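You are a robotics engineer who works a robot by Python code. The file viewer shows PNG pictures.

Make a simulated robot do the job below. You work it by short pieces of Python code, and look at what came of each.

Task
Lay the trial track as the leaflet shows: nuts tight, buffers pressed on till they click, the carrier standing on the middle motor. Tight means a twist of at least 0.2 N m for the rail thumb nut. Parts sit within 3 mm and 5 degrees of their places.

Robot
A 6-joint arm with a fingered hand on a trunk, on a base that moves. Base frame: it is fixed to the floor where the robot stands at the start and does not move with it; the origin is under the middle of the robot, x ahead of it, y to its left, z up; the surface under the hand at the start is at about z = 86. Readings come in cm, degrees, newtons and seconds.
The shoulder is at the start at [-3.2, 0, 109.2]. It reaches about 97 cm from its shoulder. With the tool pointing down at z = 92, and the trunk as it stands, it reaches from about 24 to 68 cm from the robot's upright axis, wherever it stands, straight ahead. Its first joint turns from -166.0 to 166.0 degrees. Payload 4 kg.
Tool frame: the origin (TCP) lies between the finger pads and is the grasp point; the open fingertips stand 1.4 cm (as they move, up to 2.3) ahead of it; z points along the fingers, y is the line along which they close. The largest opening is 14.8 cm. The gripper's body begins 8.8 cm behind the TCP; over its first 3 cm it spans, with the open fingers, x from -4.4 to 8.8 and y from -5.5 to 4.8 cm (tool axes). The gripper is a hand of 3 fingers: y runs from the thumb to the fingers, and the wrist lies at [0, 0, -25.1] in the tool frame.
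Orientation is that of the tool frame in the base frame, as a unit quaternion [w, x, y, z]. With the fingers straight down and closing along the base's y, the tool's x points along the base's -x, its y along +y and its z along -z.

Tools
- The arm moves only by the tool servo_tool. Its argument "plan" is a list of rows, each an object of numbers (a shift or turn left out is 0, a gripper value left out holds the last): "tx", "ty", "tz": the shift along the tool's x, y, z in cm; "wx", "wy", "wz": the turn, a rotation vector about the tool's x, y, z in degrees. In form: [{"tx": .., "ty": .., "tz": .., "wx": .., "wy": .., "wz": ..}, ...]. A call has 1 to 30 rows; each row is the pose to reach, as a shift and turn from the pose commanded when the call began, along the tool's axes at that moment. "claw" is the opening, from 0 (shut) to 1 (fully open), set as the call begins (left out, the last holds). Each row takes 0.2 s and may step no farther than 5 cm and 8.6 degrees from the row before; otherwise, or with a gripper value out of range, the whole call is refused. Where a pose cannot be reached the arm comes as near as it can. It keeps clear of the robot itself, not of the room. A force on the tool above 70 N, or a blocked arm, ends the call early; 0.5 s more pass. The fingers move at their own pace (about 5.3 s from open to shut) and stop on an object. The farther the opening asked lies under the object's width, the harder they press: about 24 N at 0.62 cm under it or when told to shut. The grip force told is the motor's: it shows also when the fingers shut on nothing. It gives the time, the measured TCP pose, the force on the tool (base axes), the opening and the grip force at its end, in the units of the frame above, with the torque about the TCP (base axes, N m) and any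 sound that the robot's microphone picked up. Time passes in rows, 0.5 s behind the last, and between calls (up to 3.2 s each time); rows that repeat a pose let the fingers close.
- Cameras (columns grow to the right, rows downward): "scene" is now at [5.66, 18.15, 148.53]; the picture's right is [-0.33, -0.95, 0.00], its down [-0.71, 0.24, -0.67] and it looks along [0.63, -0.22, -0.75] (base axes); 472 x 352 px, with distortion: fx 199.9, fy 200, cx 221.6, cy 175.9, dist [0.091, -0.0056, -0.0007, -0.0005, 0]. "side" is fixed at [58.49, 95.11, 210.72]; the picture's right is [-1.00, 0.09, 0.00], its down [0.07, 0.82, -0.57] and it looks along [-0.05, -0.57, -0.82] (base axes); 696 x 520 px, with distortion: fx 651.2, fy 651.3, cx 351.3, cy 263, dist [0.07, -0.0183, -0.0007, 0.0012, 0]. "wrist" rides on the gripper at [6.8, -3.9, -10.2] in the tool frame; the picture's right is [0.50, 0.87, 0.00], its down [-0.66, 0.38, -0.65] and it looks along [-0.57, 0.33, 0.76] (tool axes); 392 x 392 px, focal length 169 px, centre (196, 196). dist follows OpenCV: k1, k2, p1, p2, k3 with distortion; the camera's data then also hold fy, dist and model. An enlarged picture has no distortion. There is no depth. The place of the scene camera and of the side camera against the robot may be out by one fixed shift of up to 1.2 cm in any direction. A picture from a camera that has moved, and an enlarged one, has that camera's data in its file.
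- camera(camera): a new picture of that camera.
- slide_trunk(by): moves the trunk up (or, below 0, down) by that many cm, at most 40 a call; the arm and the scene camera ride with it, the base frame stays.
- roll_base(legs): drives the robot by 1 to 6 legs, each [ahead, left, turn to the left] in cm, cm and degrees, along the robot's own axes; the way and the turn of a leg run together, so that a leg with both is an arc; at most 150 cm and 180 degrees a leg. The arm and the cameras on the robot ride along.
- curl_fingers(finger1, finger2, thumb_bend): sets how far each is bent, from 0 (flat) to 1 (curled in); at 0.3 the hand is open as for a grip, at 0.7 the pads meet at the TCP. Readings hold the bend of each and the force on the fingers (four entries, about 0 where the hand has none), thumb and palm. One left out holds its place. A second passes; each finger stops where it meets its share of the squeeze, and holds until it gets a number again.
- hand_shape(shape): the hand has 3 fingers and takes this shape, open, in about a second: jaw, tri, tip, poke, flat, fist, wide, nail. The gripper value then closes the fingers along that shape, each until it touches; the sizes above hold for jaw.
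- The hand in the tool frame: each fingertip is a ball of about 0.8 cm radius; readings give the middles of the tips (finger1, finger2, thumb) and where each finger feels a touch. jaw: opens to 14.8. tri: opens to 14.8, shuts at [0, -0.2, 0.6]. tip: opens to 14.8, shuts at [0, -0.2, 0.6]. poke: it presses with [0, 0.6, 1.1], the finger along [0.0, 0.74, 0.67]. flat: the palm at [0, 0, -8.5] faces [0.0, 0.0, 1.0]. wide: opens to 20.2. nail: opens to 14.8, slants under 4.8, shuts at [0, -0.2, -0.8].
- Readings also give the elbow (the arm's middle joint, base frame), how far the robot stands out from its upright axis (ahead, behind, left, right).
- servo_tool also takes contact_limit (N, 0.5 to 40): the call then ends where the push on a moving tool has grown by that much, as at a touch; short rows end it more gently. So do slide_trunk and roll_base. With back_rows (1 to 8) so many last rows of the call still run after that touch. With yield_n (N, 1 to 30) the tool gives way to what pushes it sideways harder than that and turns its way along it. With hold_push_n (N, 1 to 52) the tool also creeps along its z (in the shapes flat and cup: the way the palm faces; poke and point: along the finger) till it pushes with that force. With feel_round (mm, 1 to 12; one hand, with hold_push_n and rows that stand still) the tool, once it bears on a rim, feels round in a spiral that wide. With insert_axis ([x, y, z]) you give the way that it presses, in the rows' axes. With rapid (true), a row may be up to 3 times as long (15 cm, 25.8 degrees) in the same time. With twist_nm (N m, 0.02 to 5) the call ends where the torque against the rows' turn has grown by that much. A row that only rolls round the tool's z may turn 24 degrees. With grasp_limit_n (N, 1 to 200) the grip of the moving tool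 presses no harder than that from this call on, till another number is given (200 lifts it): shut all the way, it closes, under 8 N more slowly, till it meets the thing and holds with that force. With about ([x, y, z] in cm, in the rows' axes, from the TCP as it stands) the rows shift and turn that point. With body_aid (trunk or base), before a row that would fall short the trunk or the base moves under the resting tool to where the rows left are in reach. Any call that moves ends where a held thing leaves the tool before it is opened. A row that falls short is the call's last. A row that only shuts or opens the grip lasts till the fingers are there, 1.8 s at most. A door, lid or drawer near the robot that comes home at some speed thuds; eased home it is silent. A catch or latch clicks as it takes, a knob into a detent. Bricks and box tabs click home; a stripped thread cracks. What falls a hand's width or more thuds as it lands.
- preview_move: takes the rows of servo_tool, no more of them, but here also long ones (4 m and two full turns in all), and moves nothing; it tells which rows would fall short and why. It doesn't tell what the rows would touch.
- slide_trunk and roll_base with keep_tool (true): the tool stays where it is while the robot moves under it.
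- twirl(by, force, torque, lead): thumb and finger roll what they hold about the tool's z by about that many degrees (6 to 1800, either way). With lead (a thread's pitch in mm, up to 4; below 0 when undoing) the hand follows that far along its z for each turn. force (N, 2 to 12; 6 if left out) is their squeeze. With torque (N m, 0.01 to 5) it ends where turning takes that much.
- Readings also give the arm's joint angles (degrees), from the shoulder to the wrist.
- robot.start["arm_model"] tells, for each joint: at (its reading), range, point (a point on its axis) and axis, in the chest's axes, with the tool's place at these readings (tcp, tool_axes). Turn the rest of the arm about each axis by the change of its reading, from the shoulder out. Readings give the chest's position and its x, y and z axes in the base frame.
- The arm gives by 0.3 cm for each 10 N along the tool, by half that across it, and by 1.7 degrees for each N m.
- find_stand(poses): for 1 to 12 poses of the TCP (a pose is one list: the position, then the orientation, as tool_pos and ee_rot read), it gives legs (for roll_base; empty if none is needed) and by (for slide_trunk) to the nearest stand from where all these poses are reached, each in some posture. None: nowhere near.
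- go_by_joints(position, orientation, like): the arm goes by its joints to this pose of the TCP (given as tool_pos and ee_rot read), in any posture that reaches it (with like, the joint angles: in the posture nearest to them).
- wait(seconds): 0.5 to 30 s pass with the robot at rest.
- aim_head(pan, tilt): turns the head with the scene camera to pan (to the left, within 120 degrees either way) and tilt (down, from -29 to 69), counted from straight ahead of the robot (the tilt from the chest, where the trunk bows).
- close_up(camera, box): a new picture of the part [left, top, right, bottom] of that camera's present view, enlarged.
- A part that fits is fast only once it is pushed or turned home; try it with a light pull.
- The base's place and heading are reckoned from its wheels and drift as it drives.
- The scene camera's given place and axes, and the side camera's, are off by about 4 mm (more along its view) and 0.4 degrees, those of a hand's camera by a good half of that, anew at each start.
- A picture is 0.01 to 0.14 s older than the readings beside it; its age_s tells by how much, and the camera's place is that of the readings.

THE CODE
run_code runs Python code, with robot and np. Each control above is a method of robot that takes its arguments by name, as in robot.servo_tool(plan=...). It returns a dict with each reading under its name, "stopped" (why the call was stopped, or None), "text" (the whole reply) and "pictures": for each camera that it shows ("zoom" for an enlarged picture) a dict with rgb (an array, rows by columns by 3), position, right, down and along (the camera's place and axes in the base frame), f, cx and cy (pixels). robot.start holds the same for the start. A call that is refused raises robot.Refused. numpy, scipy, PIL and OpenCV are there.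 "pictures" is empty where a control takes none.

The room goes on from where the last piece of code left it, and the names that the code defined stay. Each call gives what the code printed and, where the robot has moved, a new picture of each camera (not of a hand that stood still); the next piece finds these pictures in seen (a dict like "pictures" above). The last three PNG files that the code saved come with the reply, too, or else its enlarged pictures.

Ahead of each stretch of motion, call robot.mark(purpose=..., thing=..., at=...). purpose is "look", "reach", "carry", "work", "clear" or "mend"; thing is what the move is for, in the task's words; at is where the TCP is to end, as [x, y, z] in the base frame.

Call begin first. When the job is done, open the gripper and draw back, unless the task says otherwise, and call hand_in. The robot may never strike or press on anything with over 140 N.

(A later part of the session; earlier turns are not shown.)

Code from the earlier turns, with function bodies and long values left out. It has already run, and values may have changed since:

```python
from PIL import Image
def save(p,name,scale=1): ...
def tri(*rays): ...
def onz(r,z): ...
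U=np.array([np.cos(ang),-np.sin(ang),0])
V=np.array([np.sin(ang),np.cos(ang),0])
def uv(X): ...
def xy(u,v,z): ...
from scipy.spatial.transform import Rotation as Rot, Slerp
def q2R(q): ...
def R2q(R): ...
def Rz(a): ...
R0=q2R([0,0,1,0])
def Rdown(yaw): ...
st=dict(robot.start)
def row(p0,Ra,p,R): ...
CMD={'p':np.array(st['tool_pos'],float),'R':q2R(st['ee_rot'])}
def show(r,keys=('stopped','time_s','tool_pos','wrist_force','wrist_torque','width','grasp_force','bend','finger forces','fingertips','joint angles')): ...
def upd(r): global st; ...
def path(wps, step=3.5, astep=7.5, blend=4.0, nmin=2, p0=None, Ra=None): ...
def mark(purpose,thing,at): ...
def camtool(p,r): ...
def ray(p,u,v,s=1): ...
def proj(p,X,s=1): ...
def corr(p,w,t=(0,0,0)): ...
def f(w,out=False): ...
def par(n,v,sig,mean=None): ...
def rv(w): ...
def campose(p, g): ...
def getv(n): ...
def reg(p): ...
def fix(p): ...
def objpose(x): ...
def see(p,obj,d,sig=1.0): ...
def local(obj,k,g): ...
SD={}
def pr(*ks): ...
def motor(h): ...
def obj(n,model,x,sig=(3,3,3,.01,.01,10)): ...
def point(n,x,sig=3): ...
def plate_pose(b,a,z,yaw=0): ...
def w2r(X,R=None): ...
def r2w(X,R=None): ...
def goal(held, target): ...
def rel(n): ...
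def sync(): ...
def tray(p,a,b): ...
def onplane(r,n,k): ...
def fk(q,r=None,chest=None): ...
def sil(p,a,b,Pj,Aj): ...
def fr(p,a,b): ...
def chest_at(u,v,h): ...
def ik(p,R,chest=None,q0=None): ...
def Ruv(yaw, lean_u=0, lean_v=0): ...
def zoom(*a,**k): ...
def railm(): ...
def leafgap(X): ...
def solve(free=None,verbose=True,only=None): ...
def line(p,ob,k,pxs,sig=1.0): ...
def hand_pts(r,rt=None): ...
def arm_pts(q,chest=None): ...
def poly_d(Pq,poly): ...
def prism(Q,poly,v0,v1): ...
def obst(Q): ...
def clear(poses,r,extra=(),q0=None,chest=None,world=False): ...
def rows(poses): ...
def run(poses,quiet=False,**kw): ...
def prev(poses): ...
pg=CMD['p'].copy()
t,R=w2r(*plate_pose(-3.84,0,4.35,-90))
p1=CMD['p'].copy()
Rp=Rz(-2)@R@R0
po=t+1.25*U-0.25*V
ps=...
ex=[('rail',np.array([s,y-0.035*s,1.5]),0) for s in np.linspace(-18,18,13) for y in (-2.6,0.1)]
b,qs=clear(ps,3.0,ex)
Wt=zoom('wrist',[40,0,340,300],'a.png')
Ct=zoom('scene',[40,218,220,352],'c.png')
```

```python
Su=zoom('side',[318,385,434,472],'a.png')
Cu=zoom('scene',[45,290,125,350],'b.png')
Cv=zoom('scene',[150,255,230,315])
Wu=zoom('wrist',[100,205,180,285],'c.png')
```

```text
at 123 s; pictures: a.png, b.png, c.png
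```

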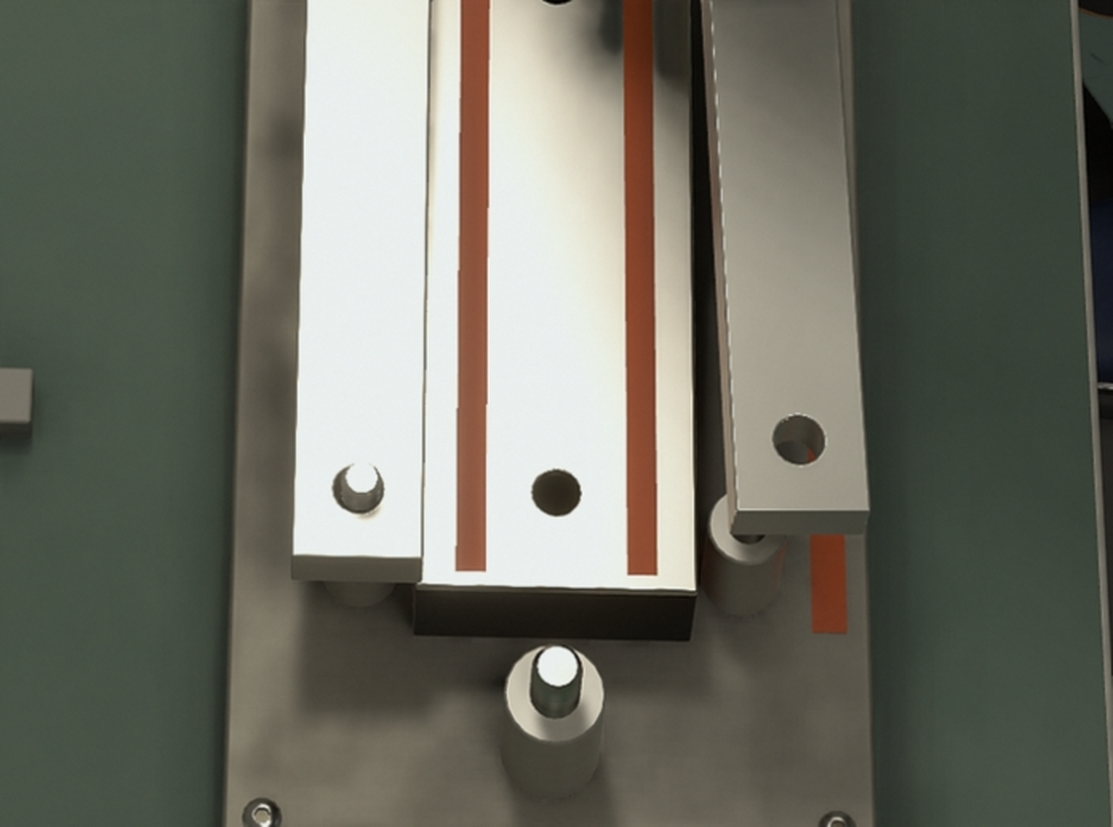

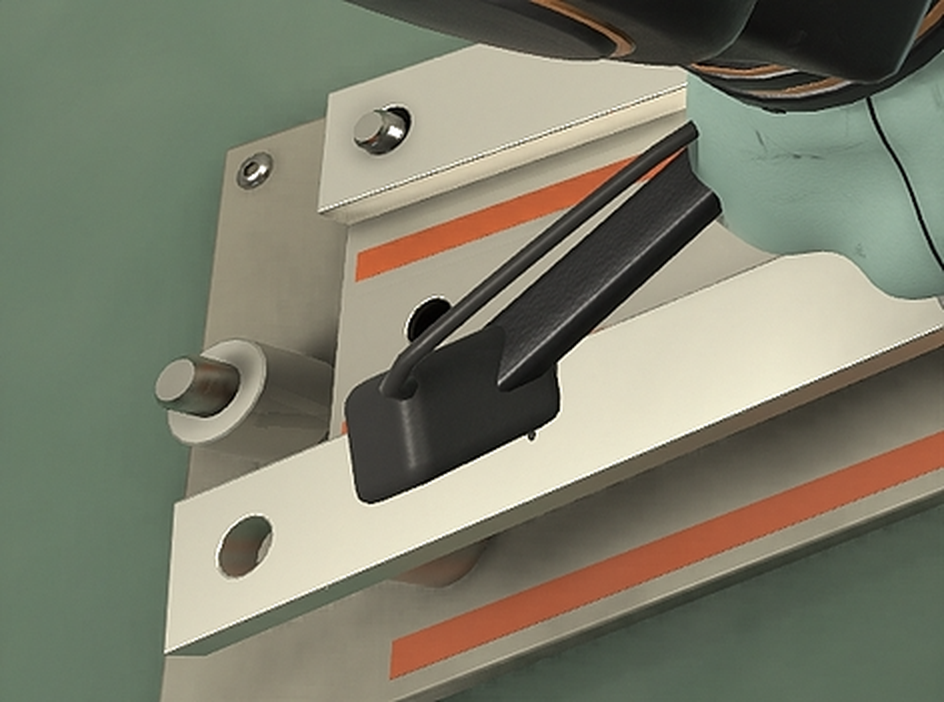

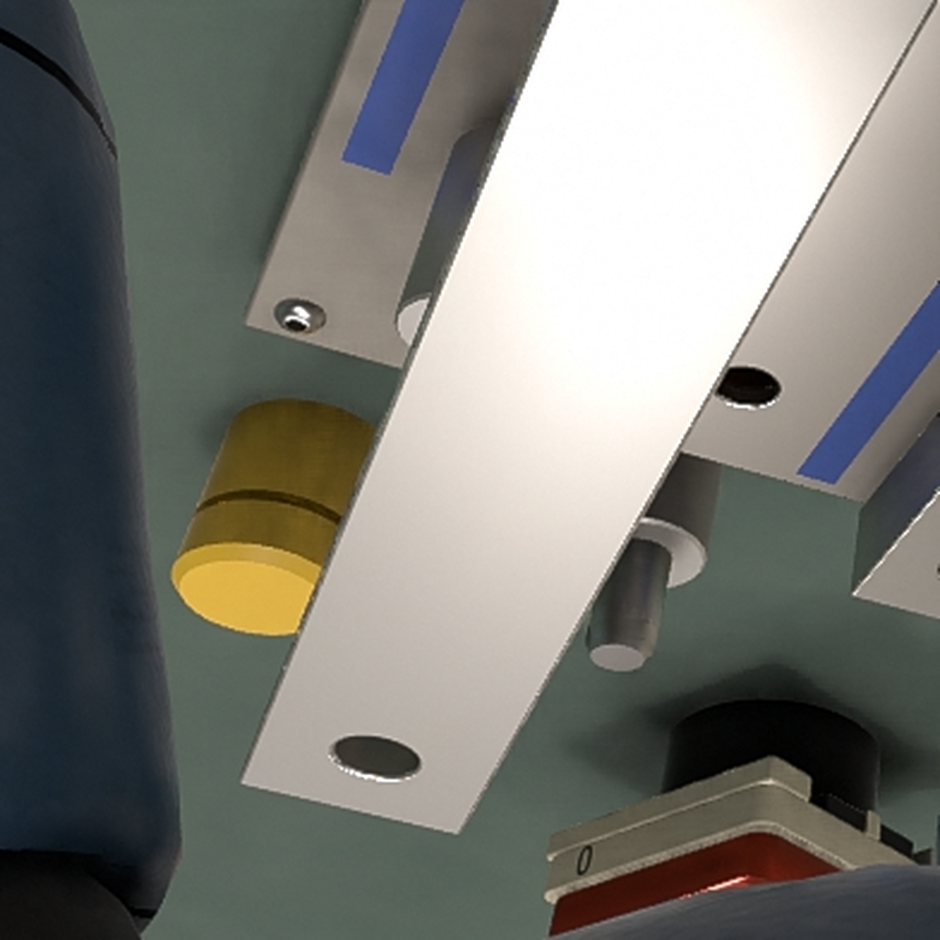

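```python
par('sv3',getv('sv2'),[.05]*3+[.05]*3); Cu['view']=Cv['view']=Ct['view']='sv3'
see(Cu,'plate',{'bL':(176,379),'oLi':(392,641),'oLo':(389,680),'sfL':(368,124),'cfL':(228,151)}); see(Cu,'or3',{'s5':(358,253),'s6':(355,282)})
see(Ct,'plate',{'gRi':(681,473),'gRo':(683,486),'blRi':(893,392),'blRo':(896,405)})
obj('rb1',railm(),[39.6,40.5,95.5,0,0,92],[3,3,3,15,15,10])
see(Su,'rb1',{'h1':(799,439),'c4':(737,509),'c3':(869,511),'c4b':(731,533),'c3b':(862,535)},1.5)
line(Su,'rb1',('c1','c4'),[(711,5)],1.5);line(Su,'rb1',('c2','c3'),[(837,5)],1.5)
see(Cu,'rb1',{'h1':(244,546),'c4':(175,504),'c3':(164,653),'c3b':(206,656)})
line(Cu,'rb1',('c1','c4'),[(776,258)]);line(Cu,'rb1',('c2','c3'),[(940,329)])
line(Ct,'rb1',('c2','c3'),[(555,473),(875,340)]);line(Ct,'rb1',('c1','c4'),[(570,403),(662,367)])
def wrail(n):
    see(Wu,n,{'h2':(377,757),'c2':(242,783),'c1':(459,834)},2)
    line(Wu,n,('c1','c4'),[(932,5)],2);line(Wu,n,('c2','c3'),[(555,5)],2)
    line(Wt,n,('c1','c4'),[(801,5),(574,404)],1.5);line(Wt,n,('c2','c3'),[(594,5),(430,418)],1.5)
wrail('rb1')
see(Wu,'plate',{'blRo':(341,160),'blRi':(390,175),'cnR':(246,324),'bR':(617,657)},2);see(Wu,'bl2',{'h2':(747,387),'s2':(797,474),'s1':(833,484)},2)
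see(Wt,'plate',{'oRo':(439,292),'oRi':(457,303),'gLo':(431,310),'gLi':(449,321)});see(Wt,'or3',{'h2':(645,362),'s2':(647,434),'s1':(661,443)});see(Wt,'gr2',{'h1':(566,476)})
solve(free=['sv3','rb1',Wt['view']]); pr('sv3',Wt['view']); print(rel('rb1'),SD['rb1'])
gp,gR=goal('rb1',plate_pose(-3.84,0,4.35,90)); print(uv(gp),Rot.from_matrix(gR@R0.T).as_euler('zxy',degrees=True),prev([(gp+[0,0,2.7],gR),(gp,gR)]))
```

```text
rms 0.8658839791765386 n 52
  big scene sv3 plate sfL [2.17 3.02]
  big scene sv3 rb1 ('c2', 'c3') [-3.96  0.  ]
sv3 [-0.24 -0.14 -0.15  0.24 -0.17  0.06] +- [0.04 0.04 0.04 0.03 0.03 0.03]
view20 [ 0.14 -0.18  0.08 -0.09  0.03  0.  ] +- [0.01 0.01 0.02 0.07 0.06 0.03]
[-3.94  0.15  8.45 -1.03 -2.47 92.16] [0.01 0.01 0.01 0.05 0.43 0.03]
[41.12 39.86 91.64] [-100.58    1.38    2.29] every row is in reach
at 123 s; pictures: scene, wrist, side
```

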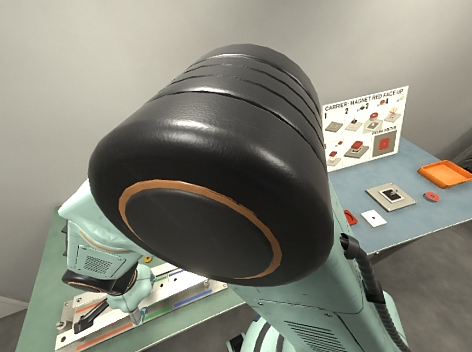

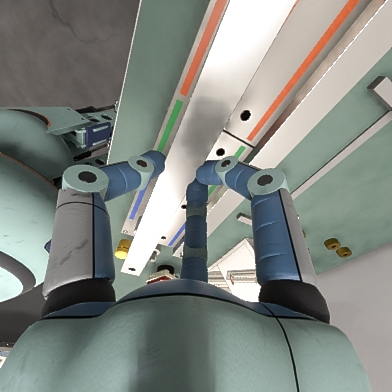

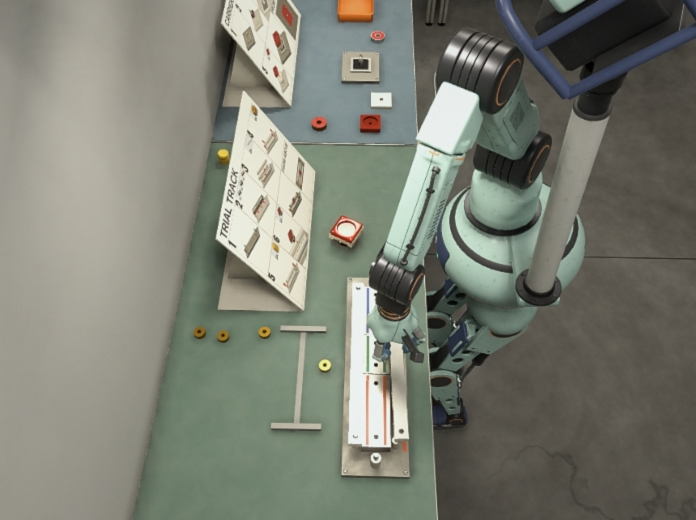

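```python
mark('carry','second rail',gp)
r=run(path([(gp+[0,0,2.65],gR)],step=0.7,astep=1.6),contact_limit=5)
Wt=zoom('wrist',[40,0,340,300])
Su=zoom('side',[318,385,434,472],'a.png')
Cu=zoom('scene',[45,290,125,350])
Cv=zoom('scene',[150,255,230,315])
Wu=zoom('wrist',[100,205,180,285],'c.png')
Image.fromarray(np.vstack([Cu['rgb'],Cv['rgb']])).resize((944,2*(Cu['rgb'].shape[0]+Cv['rgb'].shape[0])),Image.LANCZOS).save('b.png'); print(Cu['rgb'].shape)
```

```text
{'stopped': None, 'time_s': 124.6, 'tool_pos': [45.21, 34.99, 94.33], 'wrist_force': [0.4, 0.9, -3.2], 'wrist_torque': [-0.03, -0.05, -0.03], 'width': 2.83, 'grasp_force': 15.8, 'bend': [0.69, 0.72, 0.58], 'finger forces': [8.3, 14.6, 0.1, 0.0, 20.5, 0.1], 'fingertips': [[1.15, 0.49, 0.16], [-0.1, 0.61, 0.45], [0.03, -3.02, 0.58]], 'joint angles': [-53.2, 25.7, 0.0, 122.9, -1.7, 29.5, 58.4]}
  extra {'touch': [[1.1, -0.01, 0.53], [-0.1, 0.08, 0.45], [0.01, -2.65, 0.59]], "joints allow a turn about the tool's z of": [110.0, -230.0]}
  uv [40.99 39.85 94.33] rot vs down [-100.36    1.19    2.33]
(351, 472, 3)
at 125 s; pictures: scene, wrist, side, a.png, c.png, b.png
```

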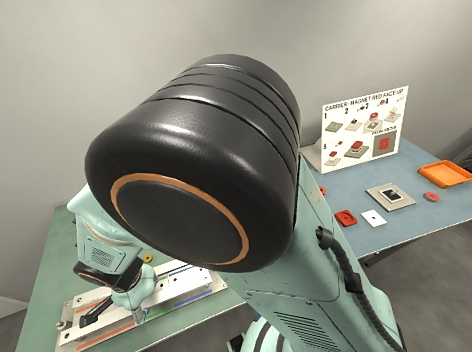

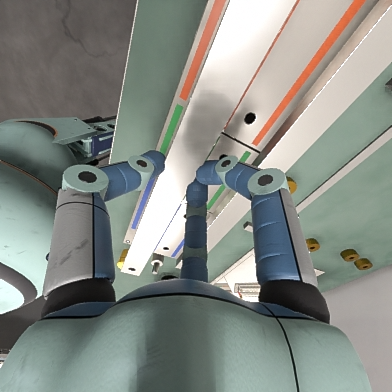

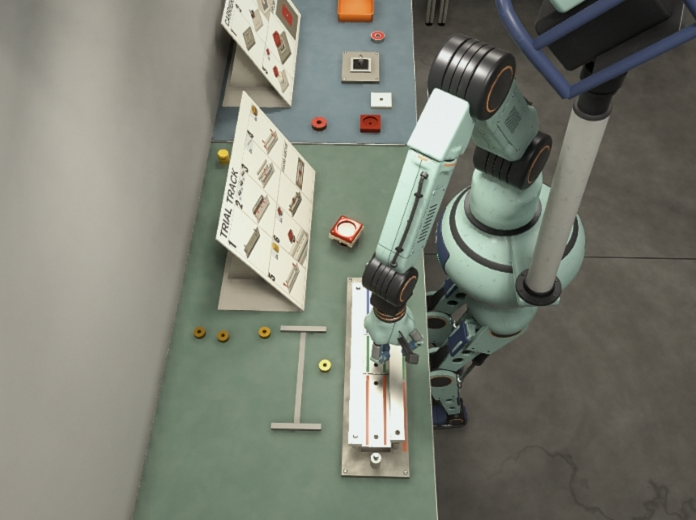

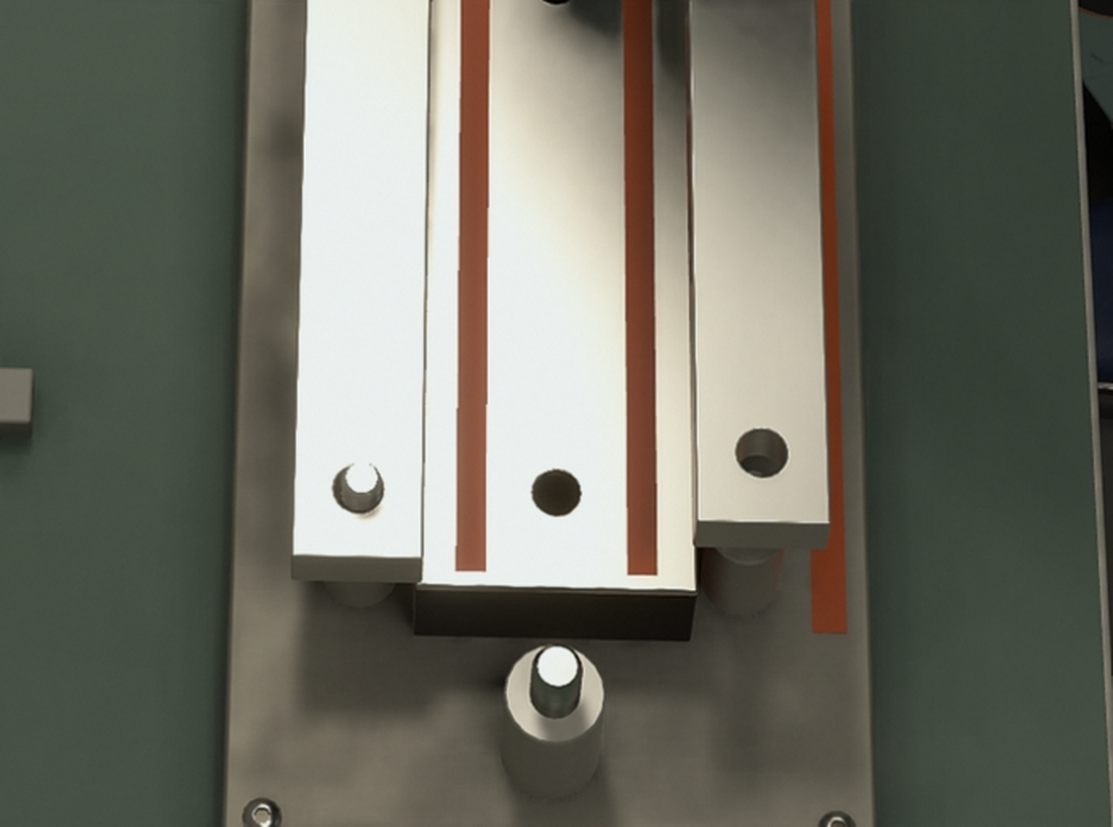

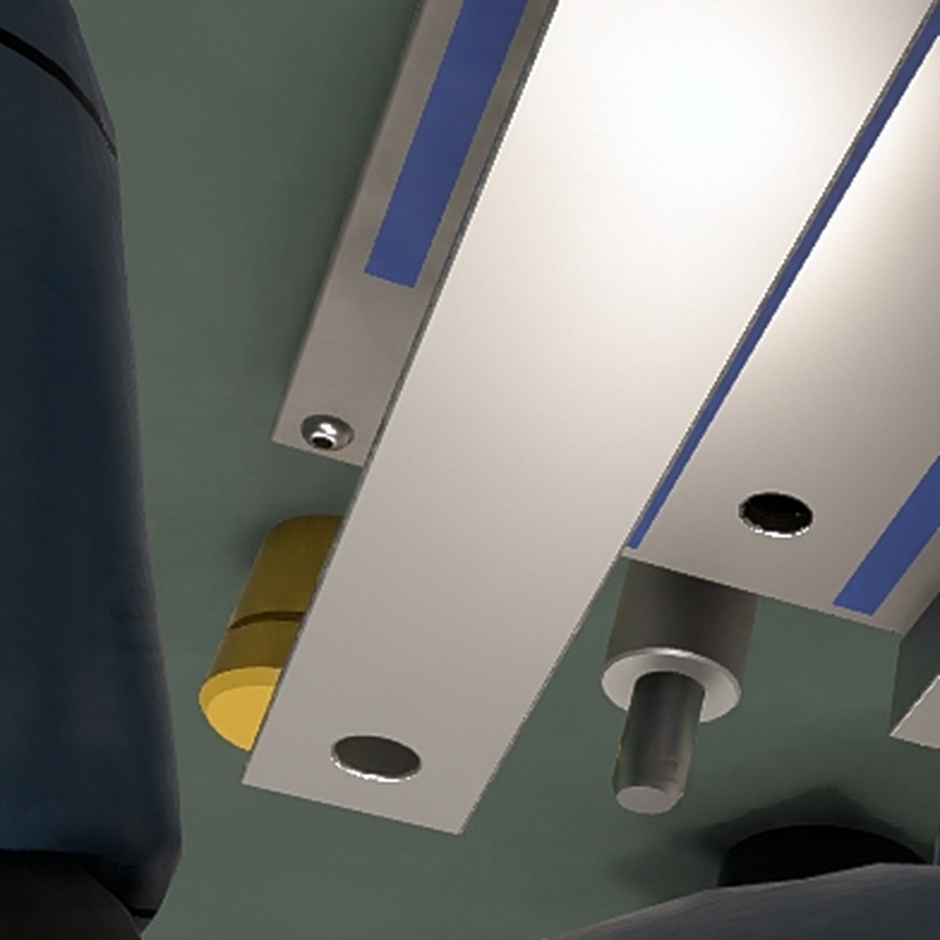

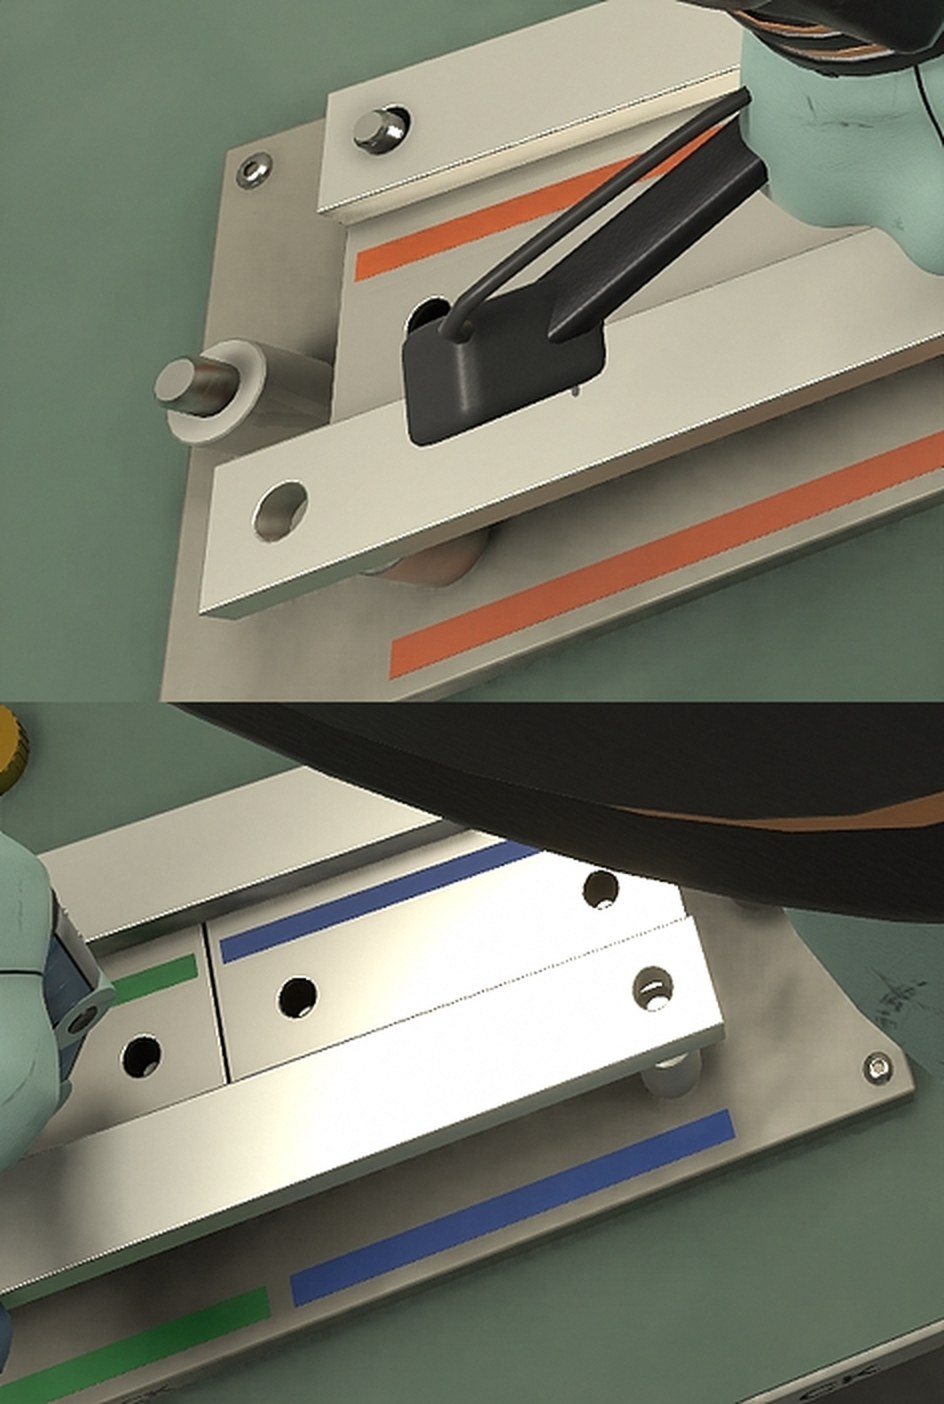

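```python
Cu['view']=Cv['view']='sv3'
obj('rb2',railm(),[39.6,40.5,94.1,0,0,90],[3,3,3,15,15,10])
see(Su,'rb2',{'h1':(762,452),'c4':(698,520),'c3':(830,523),'c4b':(694,546),'c3b':(824,549)},1.5)
line(Su,'rb2',('c1','c4'),[(690,5)],1.5);line(Su,'rb2',('c2','c3'),[(816,5)],1.5)
see(Cu,'rb2',{'h1':(280,512),'c4':(215,467),'c3':(200,613),'c3b':(238,619)})
line(Cu,'rb2',('c1','c4'),[(868,227)]);line(Cu,'rb2',('c2','c3'),[(940,336)])
o=702
see(Cv,'rb2',{'h2':(653,989-o),'c1':(693,916-o),'c2':(723,1018-o)})
line(Cv,'rb2',('c1','c4'),[(229,1083-o)]);line(Cv,'rb2',('c2','c3'),[(3,1293-o)])
see(Cv,'plate',{'blRi':(729,1109-o),'blRo':(735,1135-o),'blLi':(290,1276-o),'blLo':(295,1307-o),'gRi':(266,1286-o),'gRo':(270,1317-o),'wnR':(878,1068-o)});see(Cv,'bl2',{'h1':(297,997-o),'h2':(601,890-o)})
wrail('rb2')
see(Wu,'plate',{'blRo':(364,273),'blRi':(414,289),'cnR':(271,440),'bR':(646,799)},2);see(Wu,'bl2',{'h2':(776,514),'s2':(833,605),'s1':(872,616)},2)
solve(free=['sv3','rb2',Wt['view']]); e=rel('rb2'); print(e)
assert abs(e[0]+3.84)<0.25 and abs(e[1])<0.25 and abs(e[3])<1
gp,gR=goal('rb2',plate_pose(-3.84,0,4.35,90))
mark('carry','second rail',gp)
ps=[(gp+[0,0,z],gR) for z in (2.6,2.45,2.25,2.0,1.75,1.45,1.1,0.8,0.5,0.25,0.05,-0.1)]
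r=run(ps,contact_limit=5); print(gp)
Su=zoom('side',[318,385,434,472],'a.png')
Ct=zoom('scene',[40,218,220,352],'c.png')
```

```text
rms 0.948787898736269 n 64
  big scene sv3 rb1 ('c2', 'c3') [-3.01  0.  ]
  big scene sv3 rb1 ('c2', 'c3') [-4.31  0.  ]
  big scene sv3 rb2 c2 [0.7  3.28]
[-3.86  0.03  7.06  0.11 -0.55 90.15]
{'stopped': "stopped in row 10: the force on the tool changed by as much as was asked; the commanded pose now lies on the row's line, as far along as the tool got", 'time_s': 127.1, 'tool_pos': [45.25, 35.04, 92.41], 'wrist_force': [-0.5, -0.9, -2.8], 'wrist_torque': [-0.02, -0.01, 0.04], 'width': 2.91, 'grasp_force': 16.5, 'bend': [0.69, 0.72, 0.58], 'finger forces': [8.8, 14.8, 0.0, 0.1, 20.9, 0.0], 'fingertips': [[1.15, 0.49, 0.16], [-0.1, 0.61, 0.45], [0.0, -3.08, 0.56]], 'joint angles': [-52.6, 28.4, 0.0, 123.0, -0.8, 26.8, 57.6]}
  extra {'touch': [[1.07, 0.03, 0.61], [-0.2, 0.0, 0.44], [0.05, -2.62, 0.59]], "joints allow a turn about the tool's z of": [110.0, -230.0], 'stopped in row 10': "the force on the tool changed by as much as was asked; the commanded pose now lies on the row's line, as far along as the tool got"}
  uv [41.03 39.9  92.41] rot vs down [-100.76    1.57    2.78]
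[45.36 34.96 91.57]
at 127 s; pictures: scene, wrist, side, a.png, c.png
```

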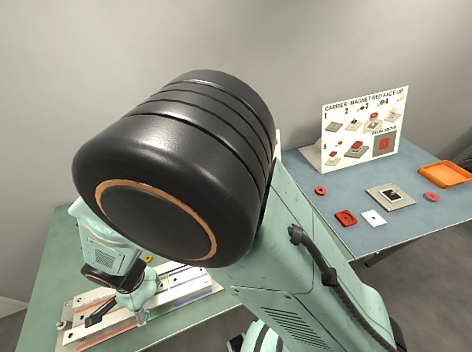

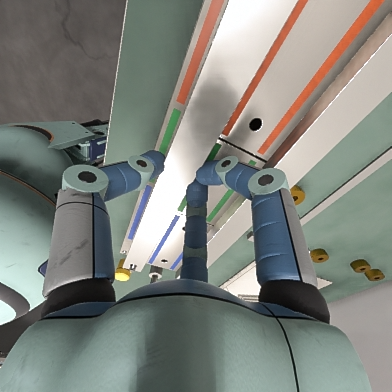

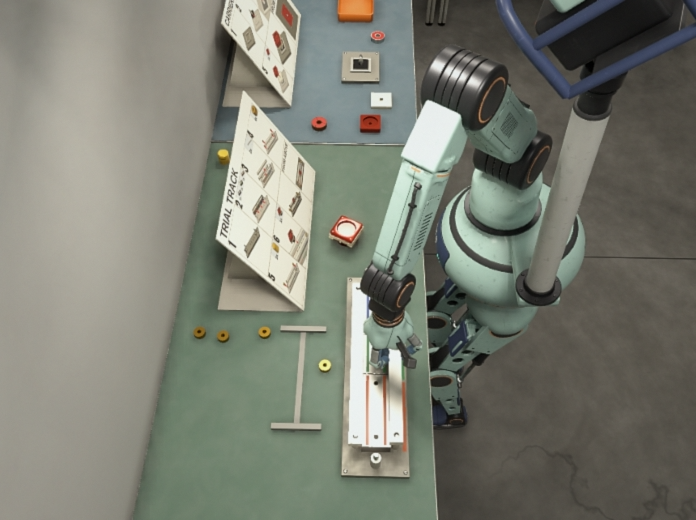

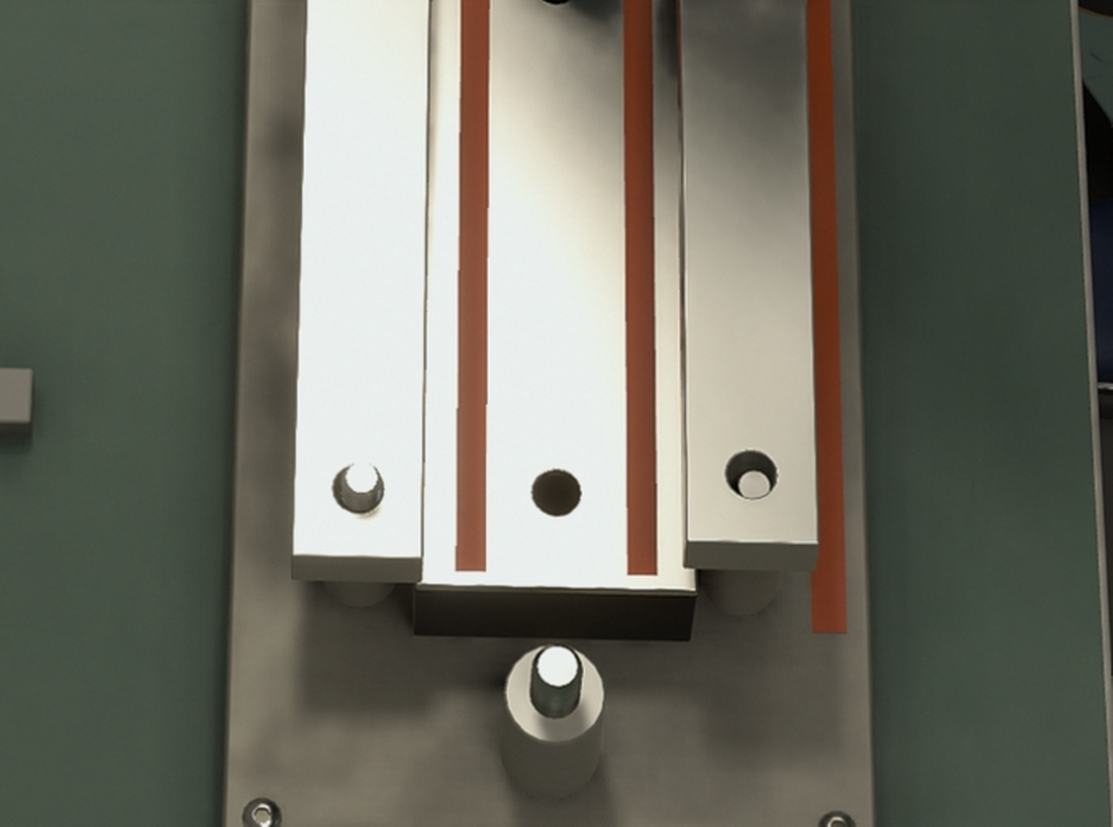

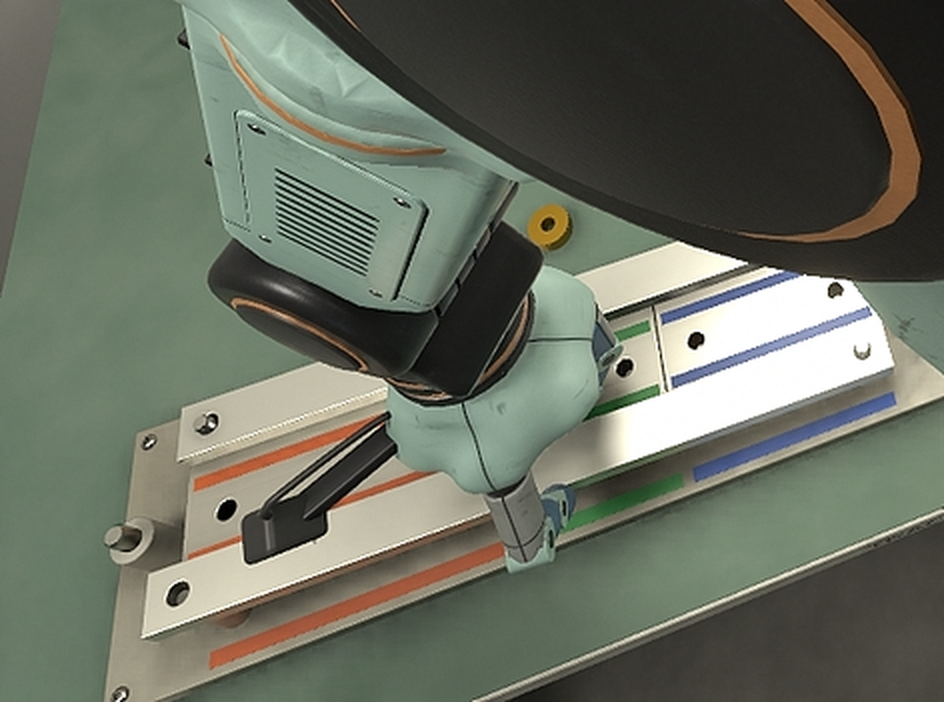

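```python
p1=CMD['p'].copy(); gR=Rz(0.15)@gR
ps=[(p1+[0,0,-z],gR) for z in (0.1,0.25,0.4,0.55,0.7,0.8,0.9,0.9)]
r=run(ps,contact_limit=7)
Su=zoom('side',[318,385,434,472],'a.png')
Ct=zoom('scene',[40,218,220,352],'c.png')
```

```text
{'stopped': "stopped in row 4: the force on the tool changed by as much as was asked; the commanded pose now lies on the row's line, as far along as the tool got", 'time_s': 128.4, 'tool_pos': [45.26, 35.03, 92.41], 'wrist_force': [0.1, -0.5, -1.7], 'wrist_torque': [0.04, -0.03, 0.03], 'width': 2.88, 'grasp_force': 16.2, 'bend': [0.69, 0.72, 0.58], 'finger forces': [8.5, 14.7, 0.0, 0.0, 20.5, 0.0], 'fingertips': [[1.15, 0.49, 0.16], [-0.1, 0.61, 0.45], [0.0, -3.08, 0.56]], 'joint angles': [-52.6, 28.4, 0.0, 123.0, -0.8, 26.8, 57.5]}
  extra {'touch': [[0.98, 0.04, 0.52], [-0.04, 0.12, 0.47], [0.01, -2.59, 0.56]], "joints allow a turn about the tool's z of": [110.0, -230.0], 'stopped in row 4': "the force on the tool changed by as much as was asked; the commanded pose now lies on the row's line, as far along as the tool got"}
  uv [41.04 39.89 92.41] rot vs down [-100.76    1.57    2.78]
at 128 s; pictures: scene, wrist, side, a.png, c.png
```

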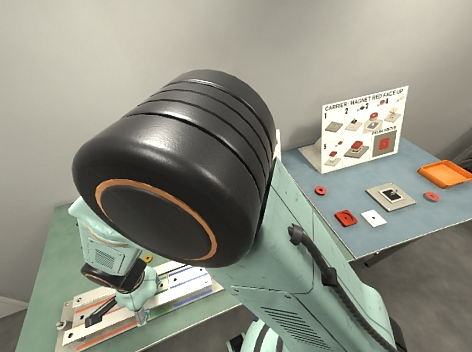

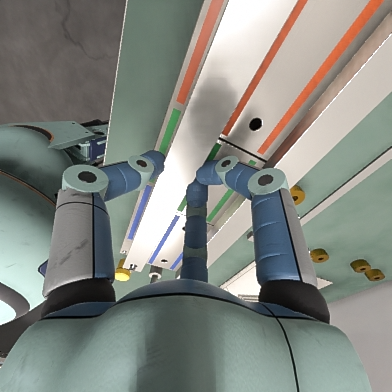

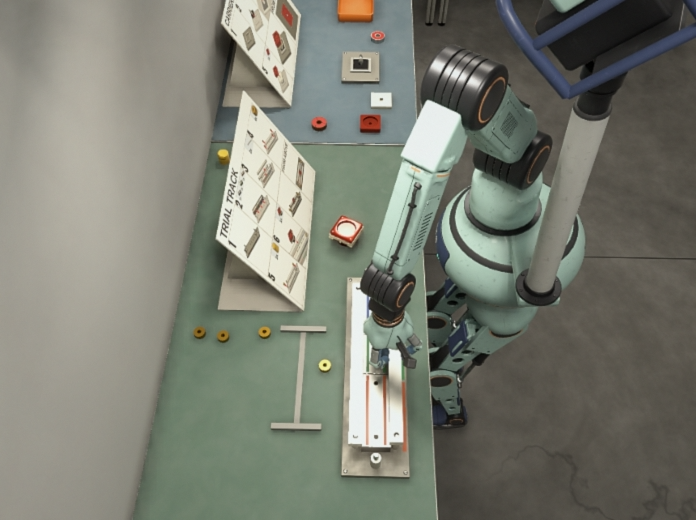

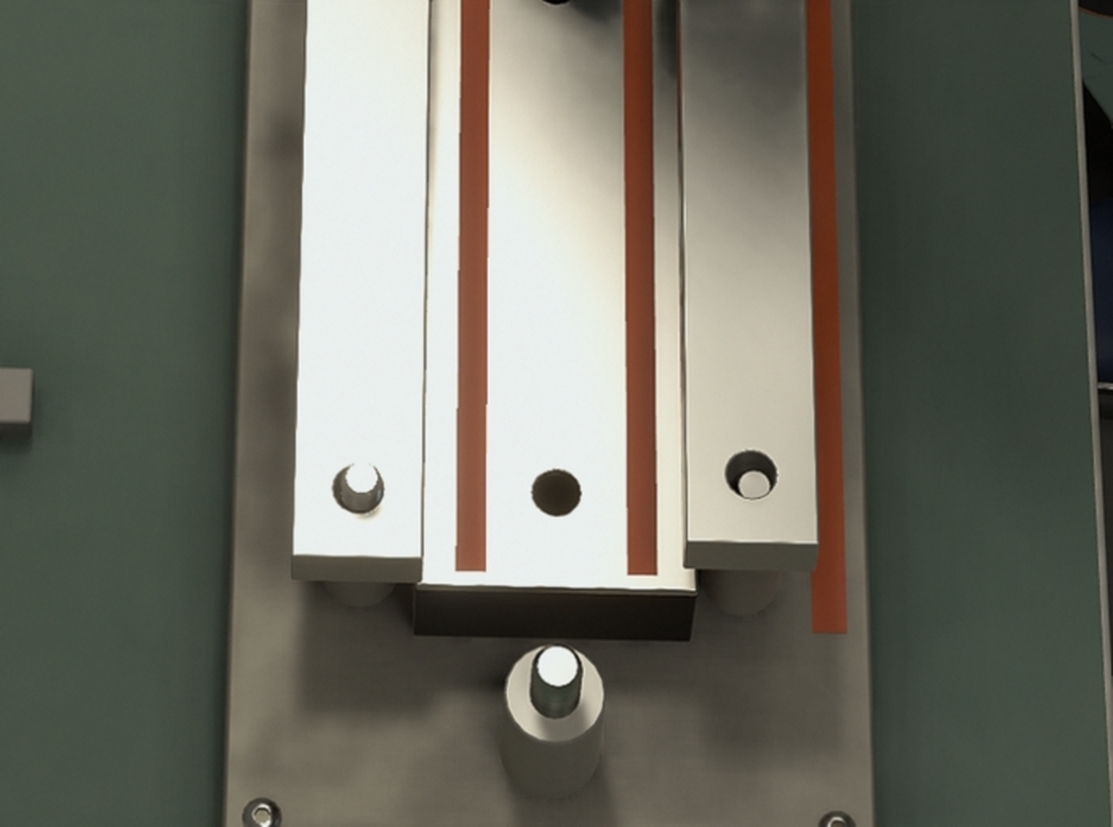

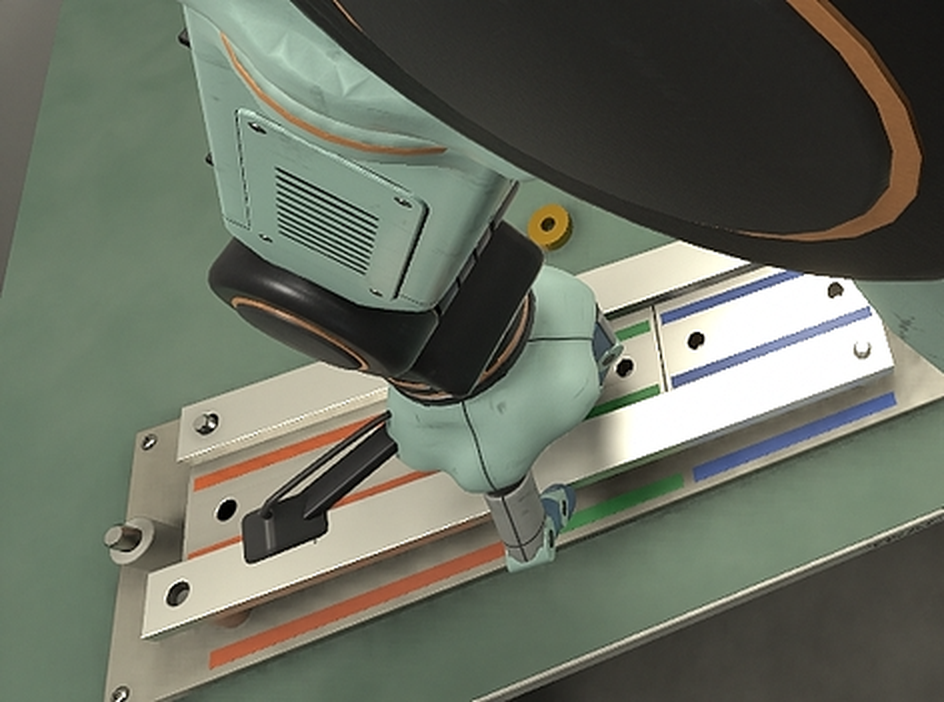

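```python
Wt=zoom('wrist',[40,0,340,300],'a.png')
Cu=zoom('scene',[45,290,125,350])
Cv=zoom('scene',[150,255,230,315])
Wu=zoom('wrist',[100,205,180,285],'c.png')
def stack(a,b,name): Image.fromarray(np.vstack([a['rgb'],b['rgb']])).resize((944,2*(a['rgb'].shape[0]+b['rgb'].shape[0])),Image.LANCZOS).save(name)
stack(Cu,Cv,'b.png')
```

```text
at 128 s; pictures: a.png, c.png, b.png
```

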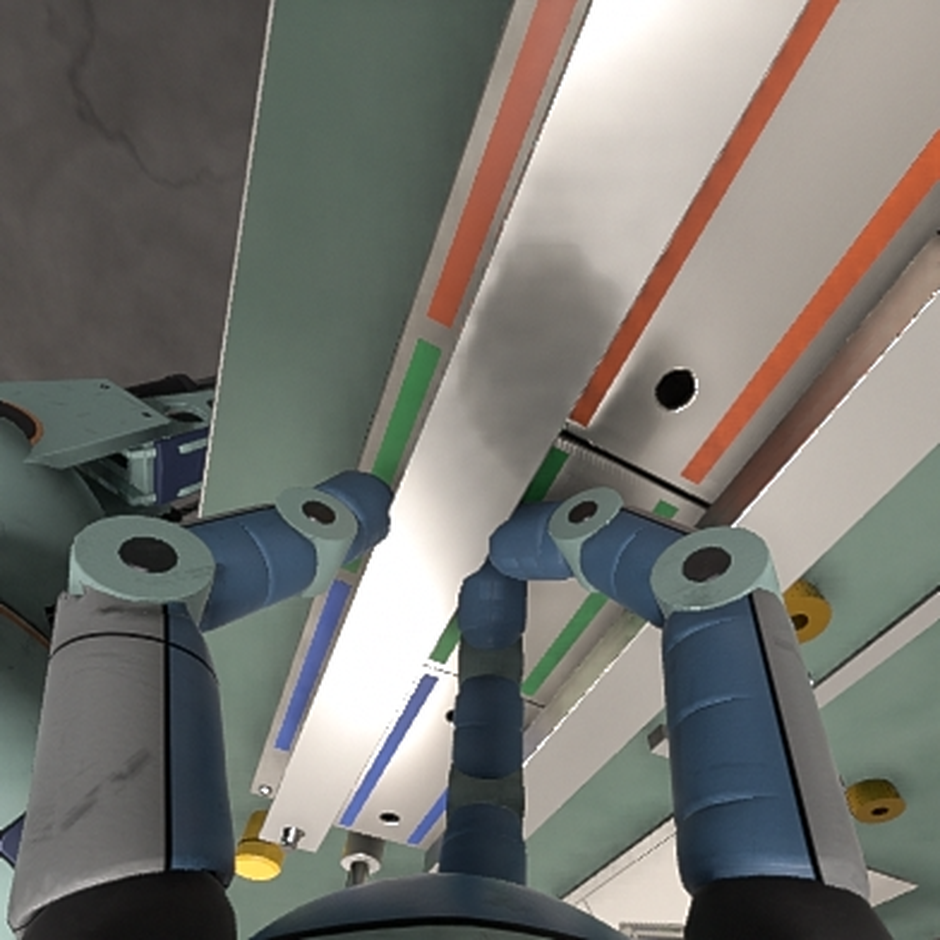

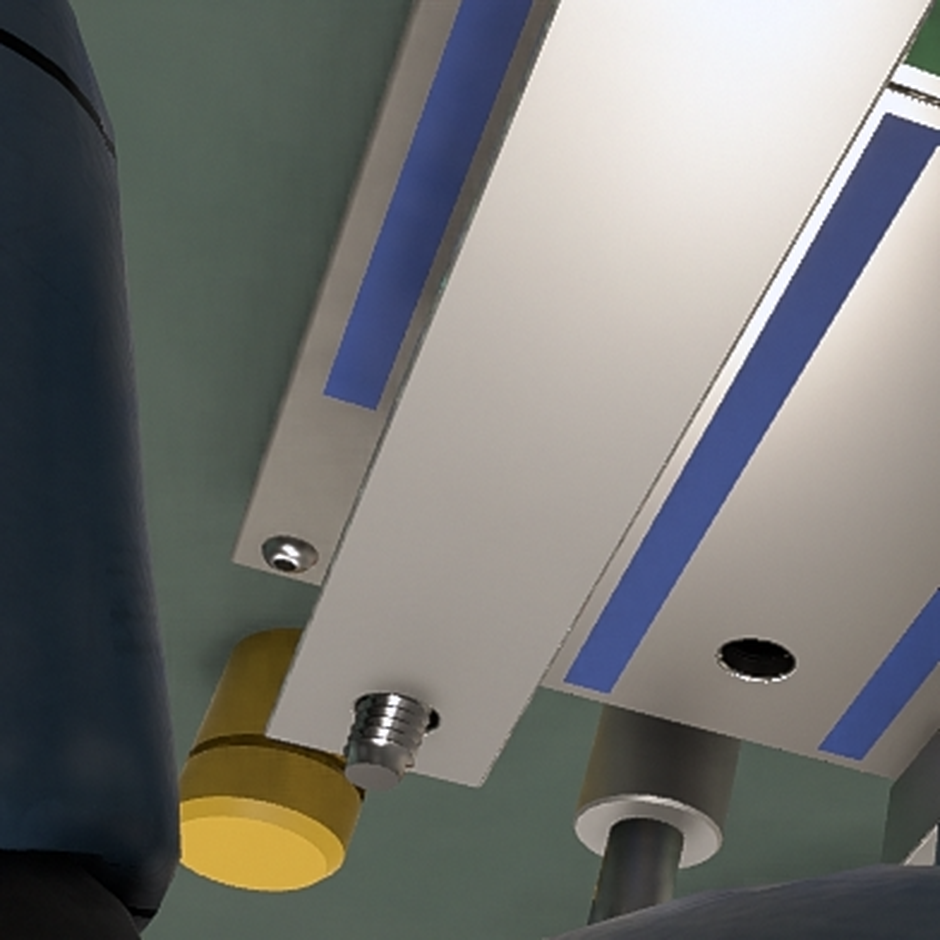

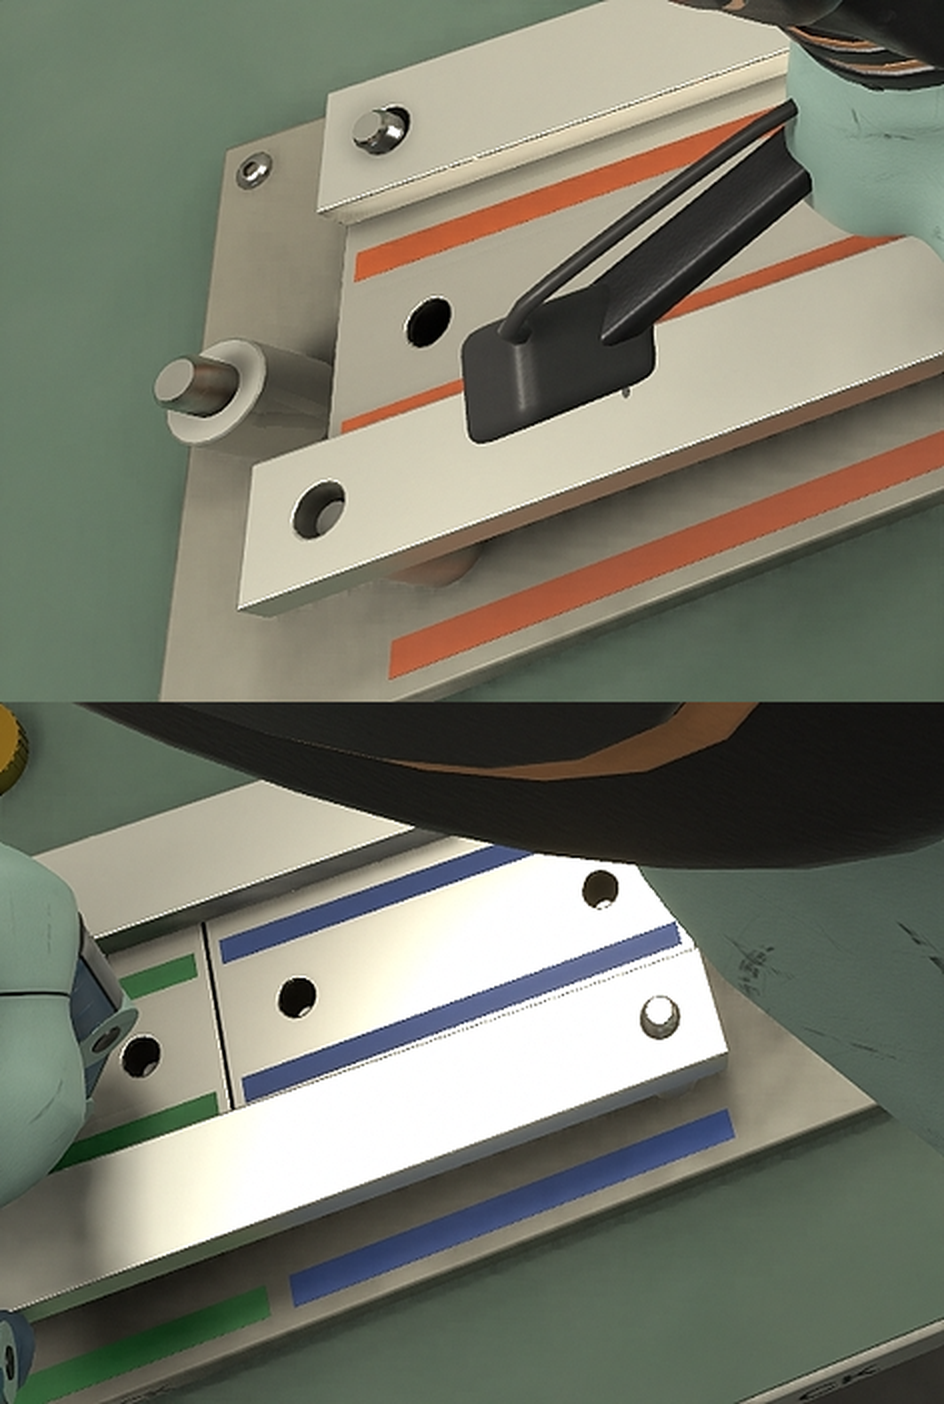

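```python
Cu['view']=Cv['view']='sv3'
x,_=tri(fr(Su,751,475),fr(Cu,319,510)); t,R=objpose(getv('plate')); d=R.T@(x-t)-[-3.84,16.58,0]; print(d)
p1=CMD['p'].copy(); sh=-U*max(0.08,min(0.18,d[0]))-V*np.clip(d[1],-0.1,0.1)
R1=CMD['R'].copy()
ps=[(p1+sh*s+[0,0,-z],rv(-U*a)@R1) for s,z,a in ((.5,-0.08,0),(1,-0.08,0),(1,0.05,.2),(1,0.2,.4),(1,0.4,.7),(1,0.6,1),(1,0.75,1.2),(1,0.85,1.3),(1,0.85,1.3))]
r=run(ps,contact_limit=7)
Su=zoom('side',[318,385,434,472],'a.png')
Cu=zoom('scene',[45,290,125,350]);Cv=zoom('scene',[150,255,230,315]);stack(Cu,Cv,'b.png')
```

```text
[ 0.08 -0.    5.77]
{'stopped': None, 'time_s': 130.4, 'tool_pos': [45.22, 35.08, 91.66], 'wrist_force': [0.6, 0.7, 1.1], 'wrist_torque': [0.04, -0.05, -0.03], 'width': 2.88, 'grasp_force': 16.4, 'bend': [0.69, 0.72, 0.58], 'finger forces': [8.9, 14.6, 0.0, 0.1, 20.5, 0.1], 'fingertips': [[1.15, 0.49, 0.16], [-0.09, 0.5, 0.42], [0.0, -3.08, 0.56]], 'joint angles': [-53.1, 29.9, 0.0, 121.8, -2.2, 27.9, 58.9]}
  extra {'touch': [[1.15, 0.03, 0.58], [-0.11, 0.19, 0.51], [-0.07, -2.6, 0.66]], "joints allow a turn about the tool's z of": [110.0, -230.0]}
  uv [40.99 39.94 91.66] rot vs down [-100.39    0.04    3.17]
at 130 s; pictures: scene, wrist, side, a.png, b.png
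```

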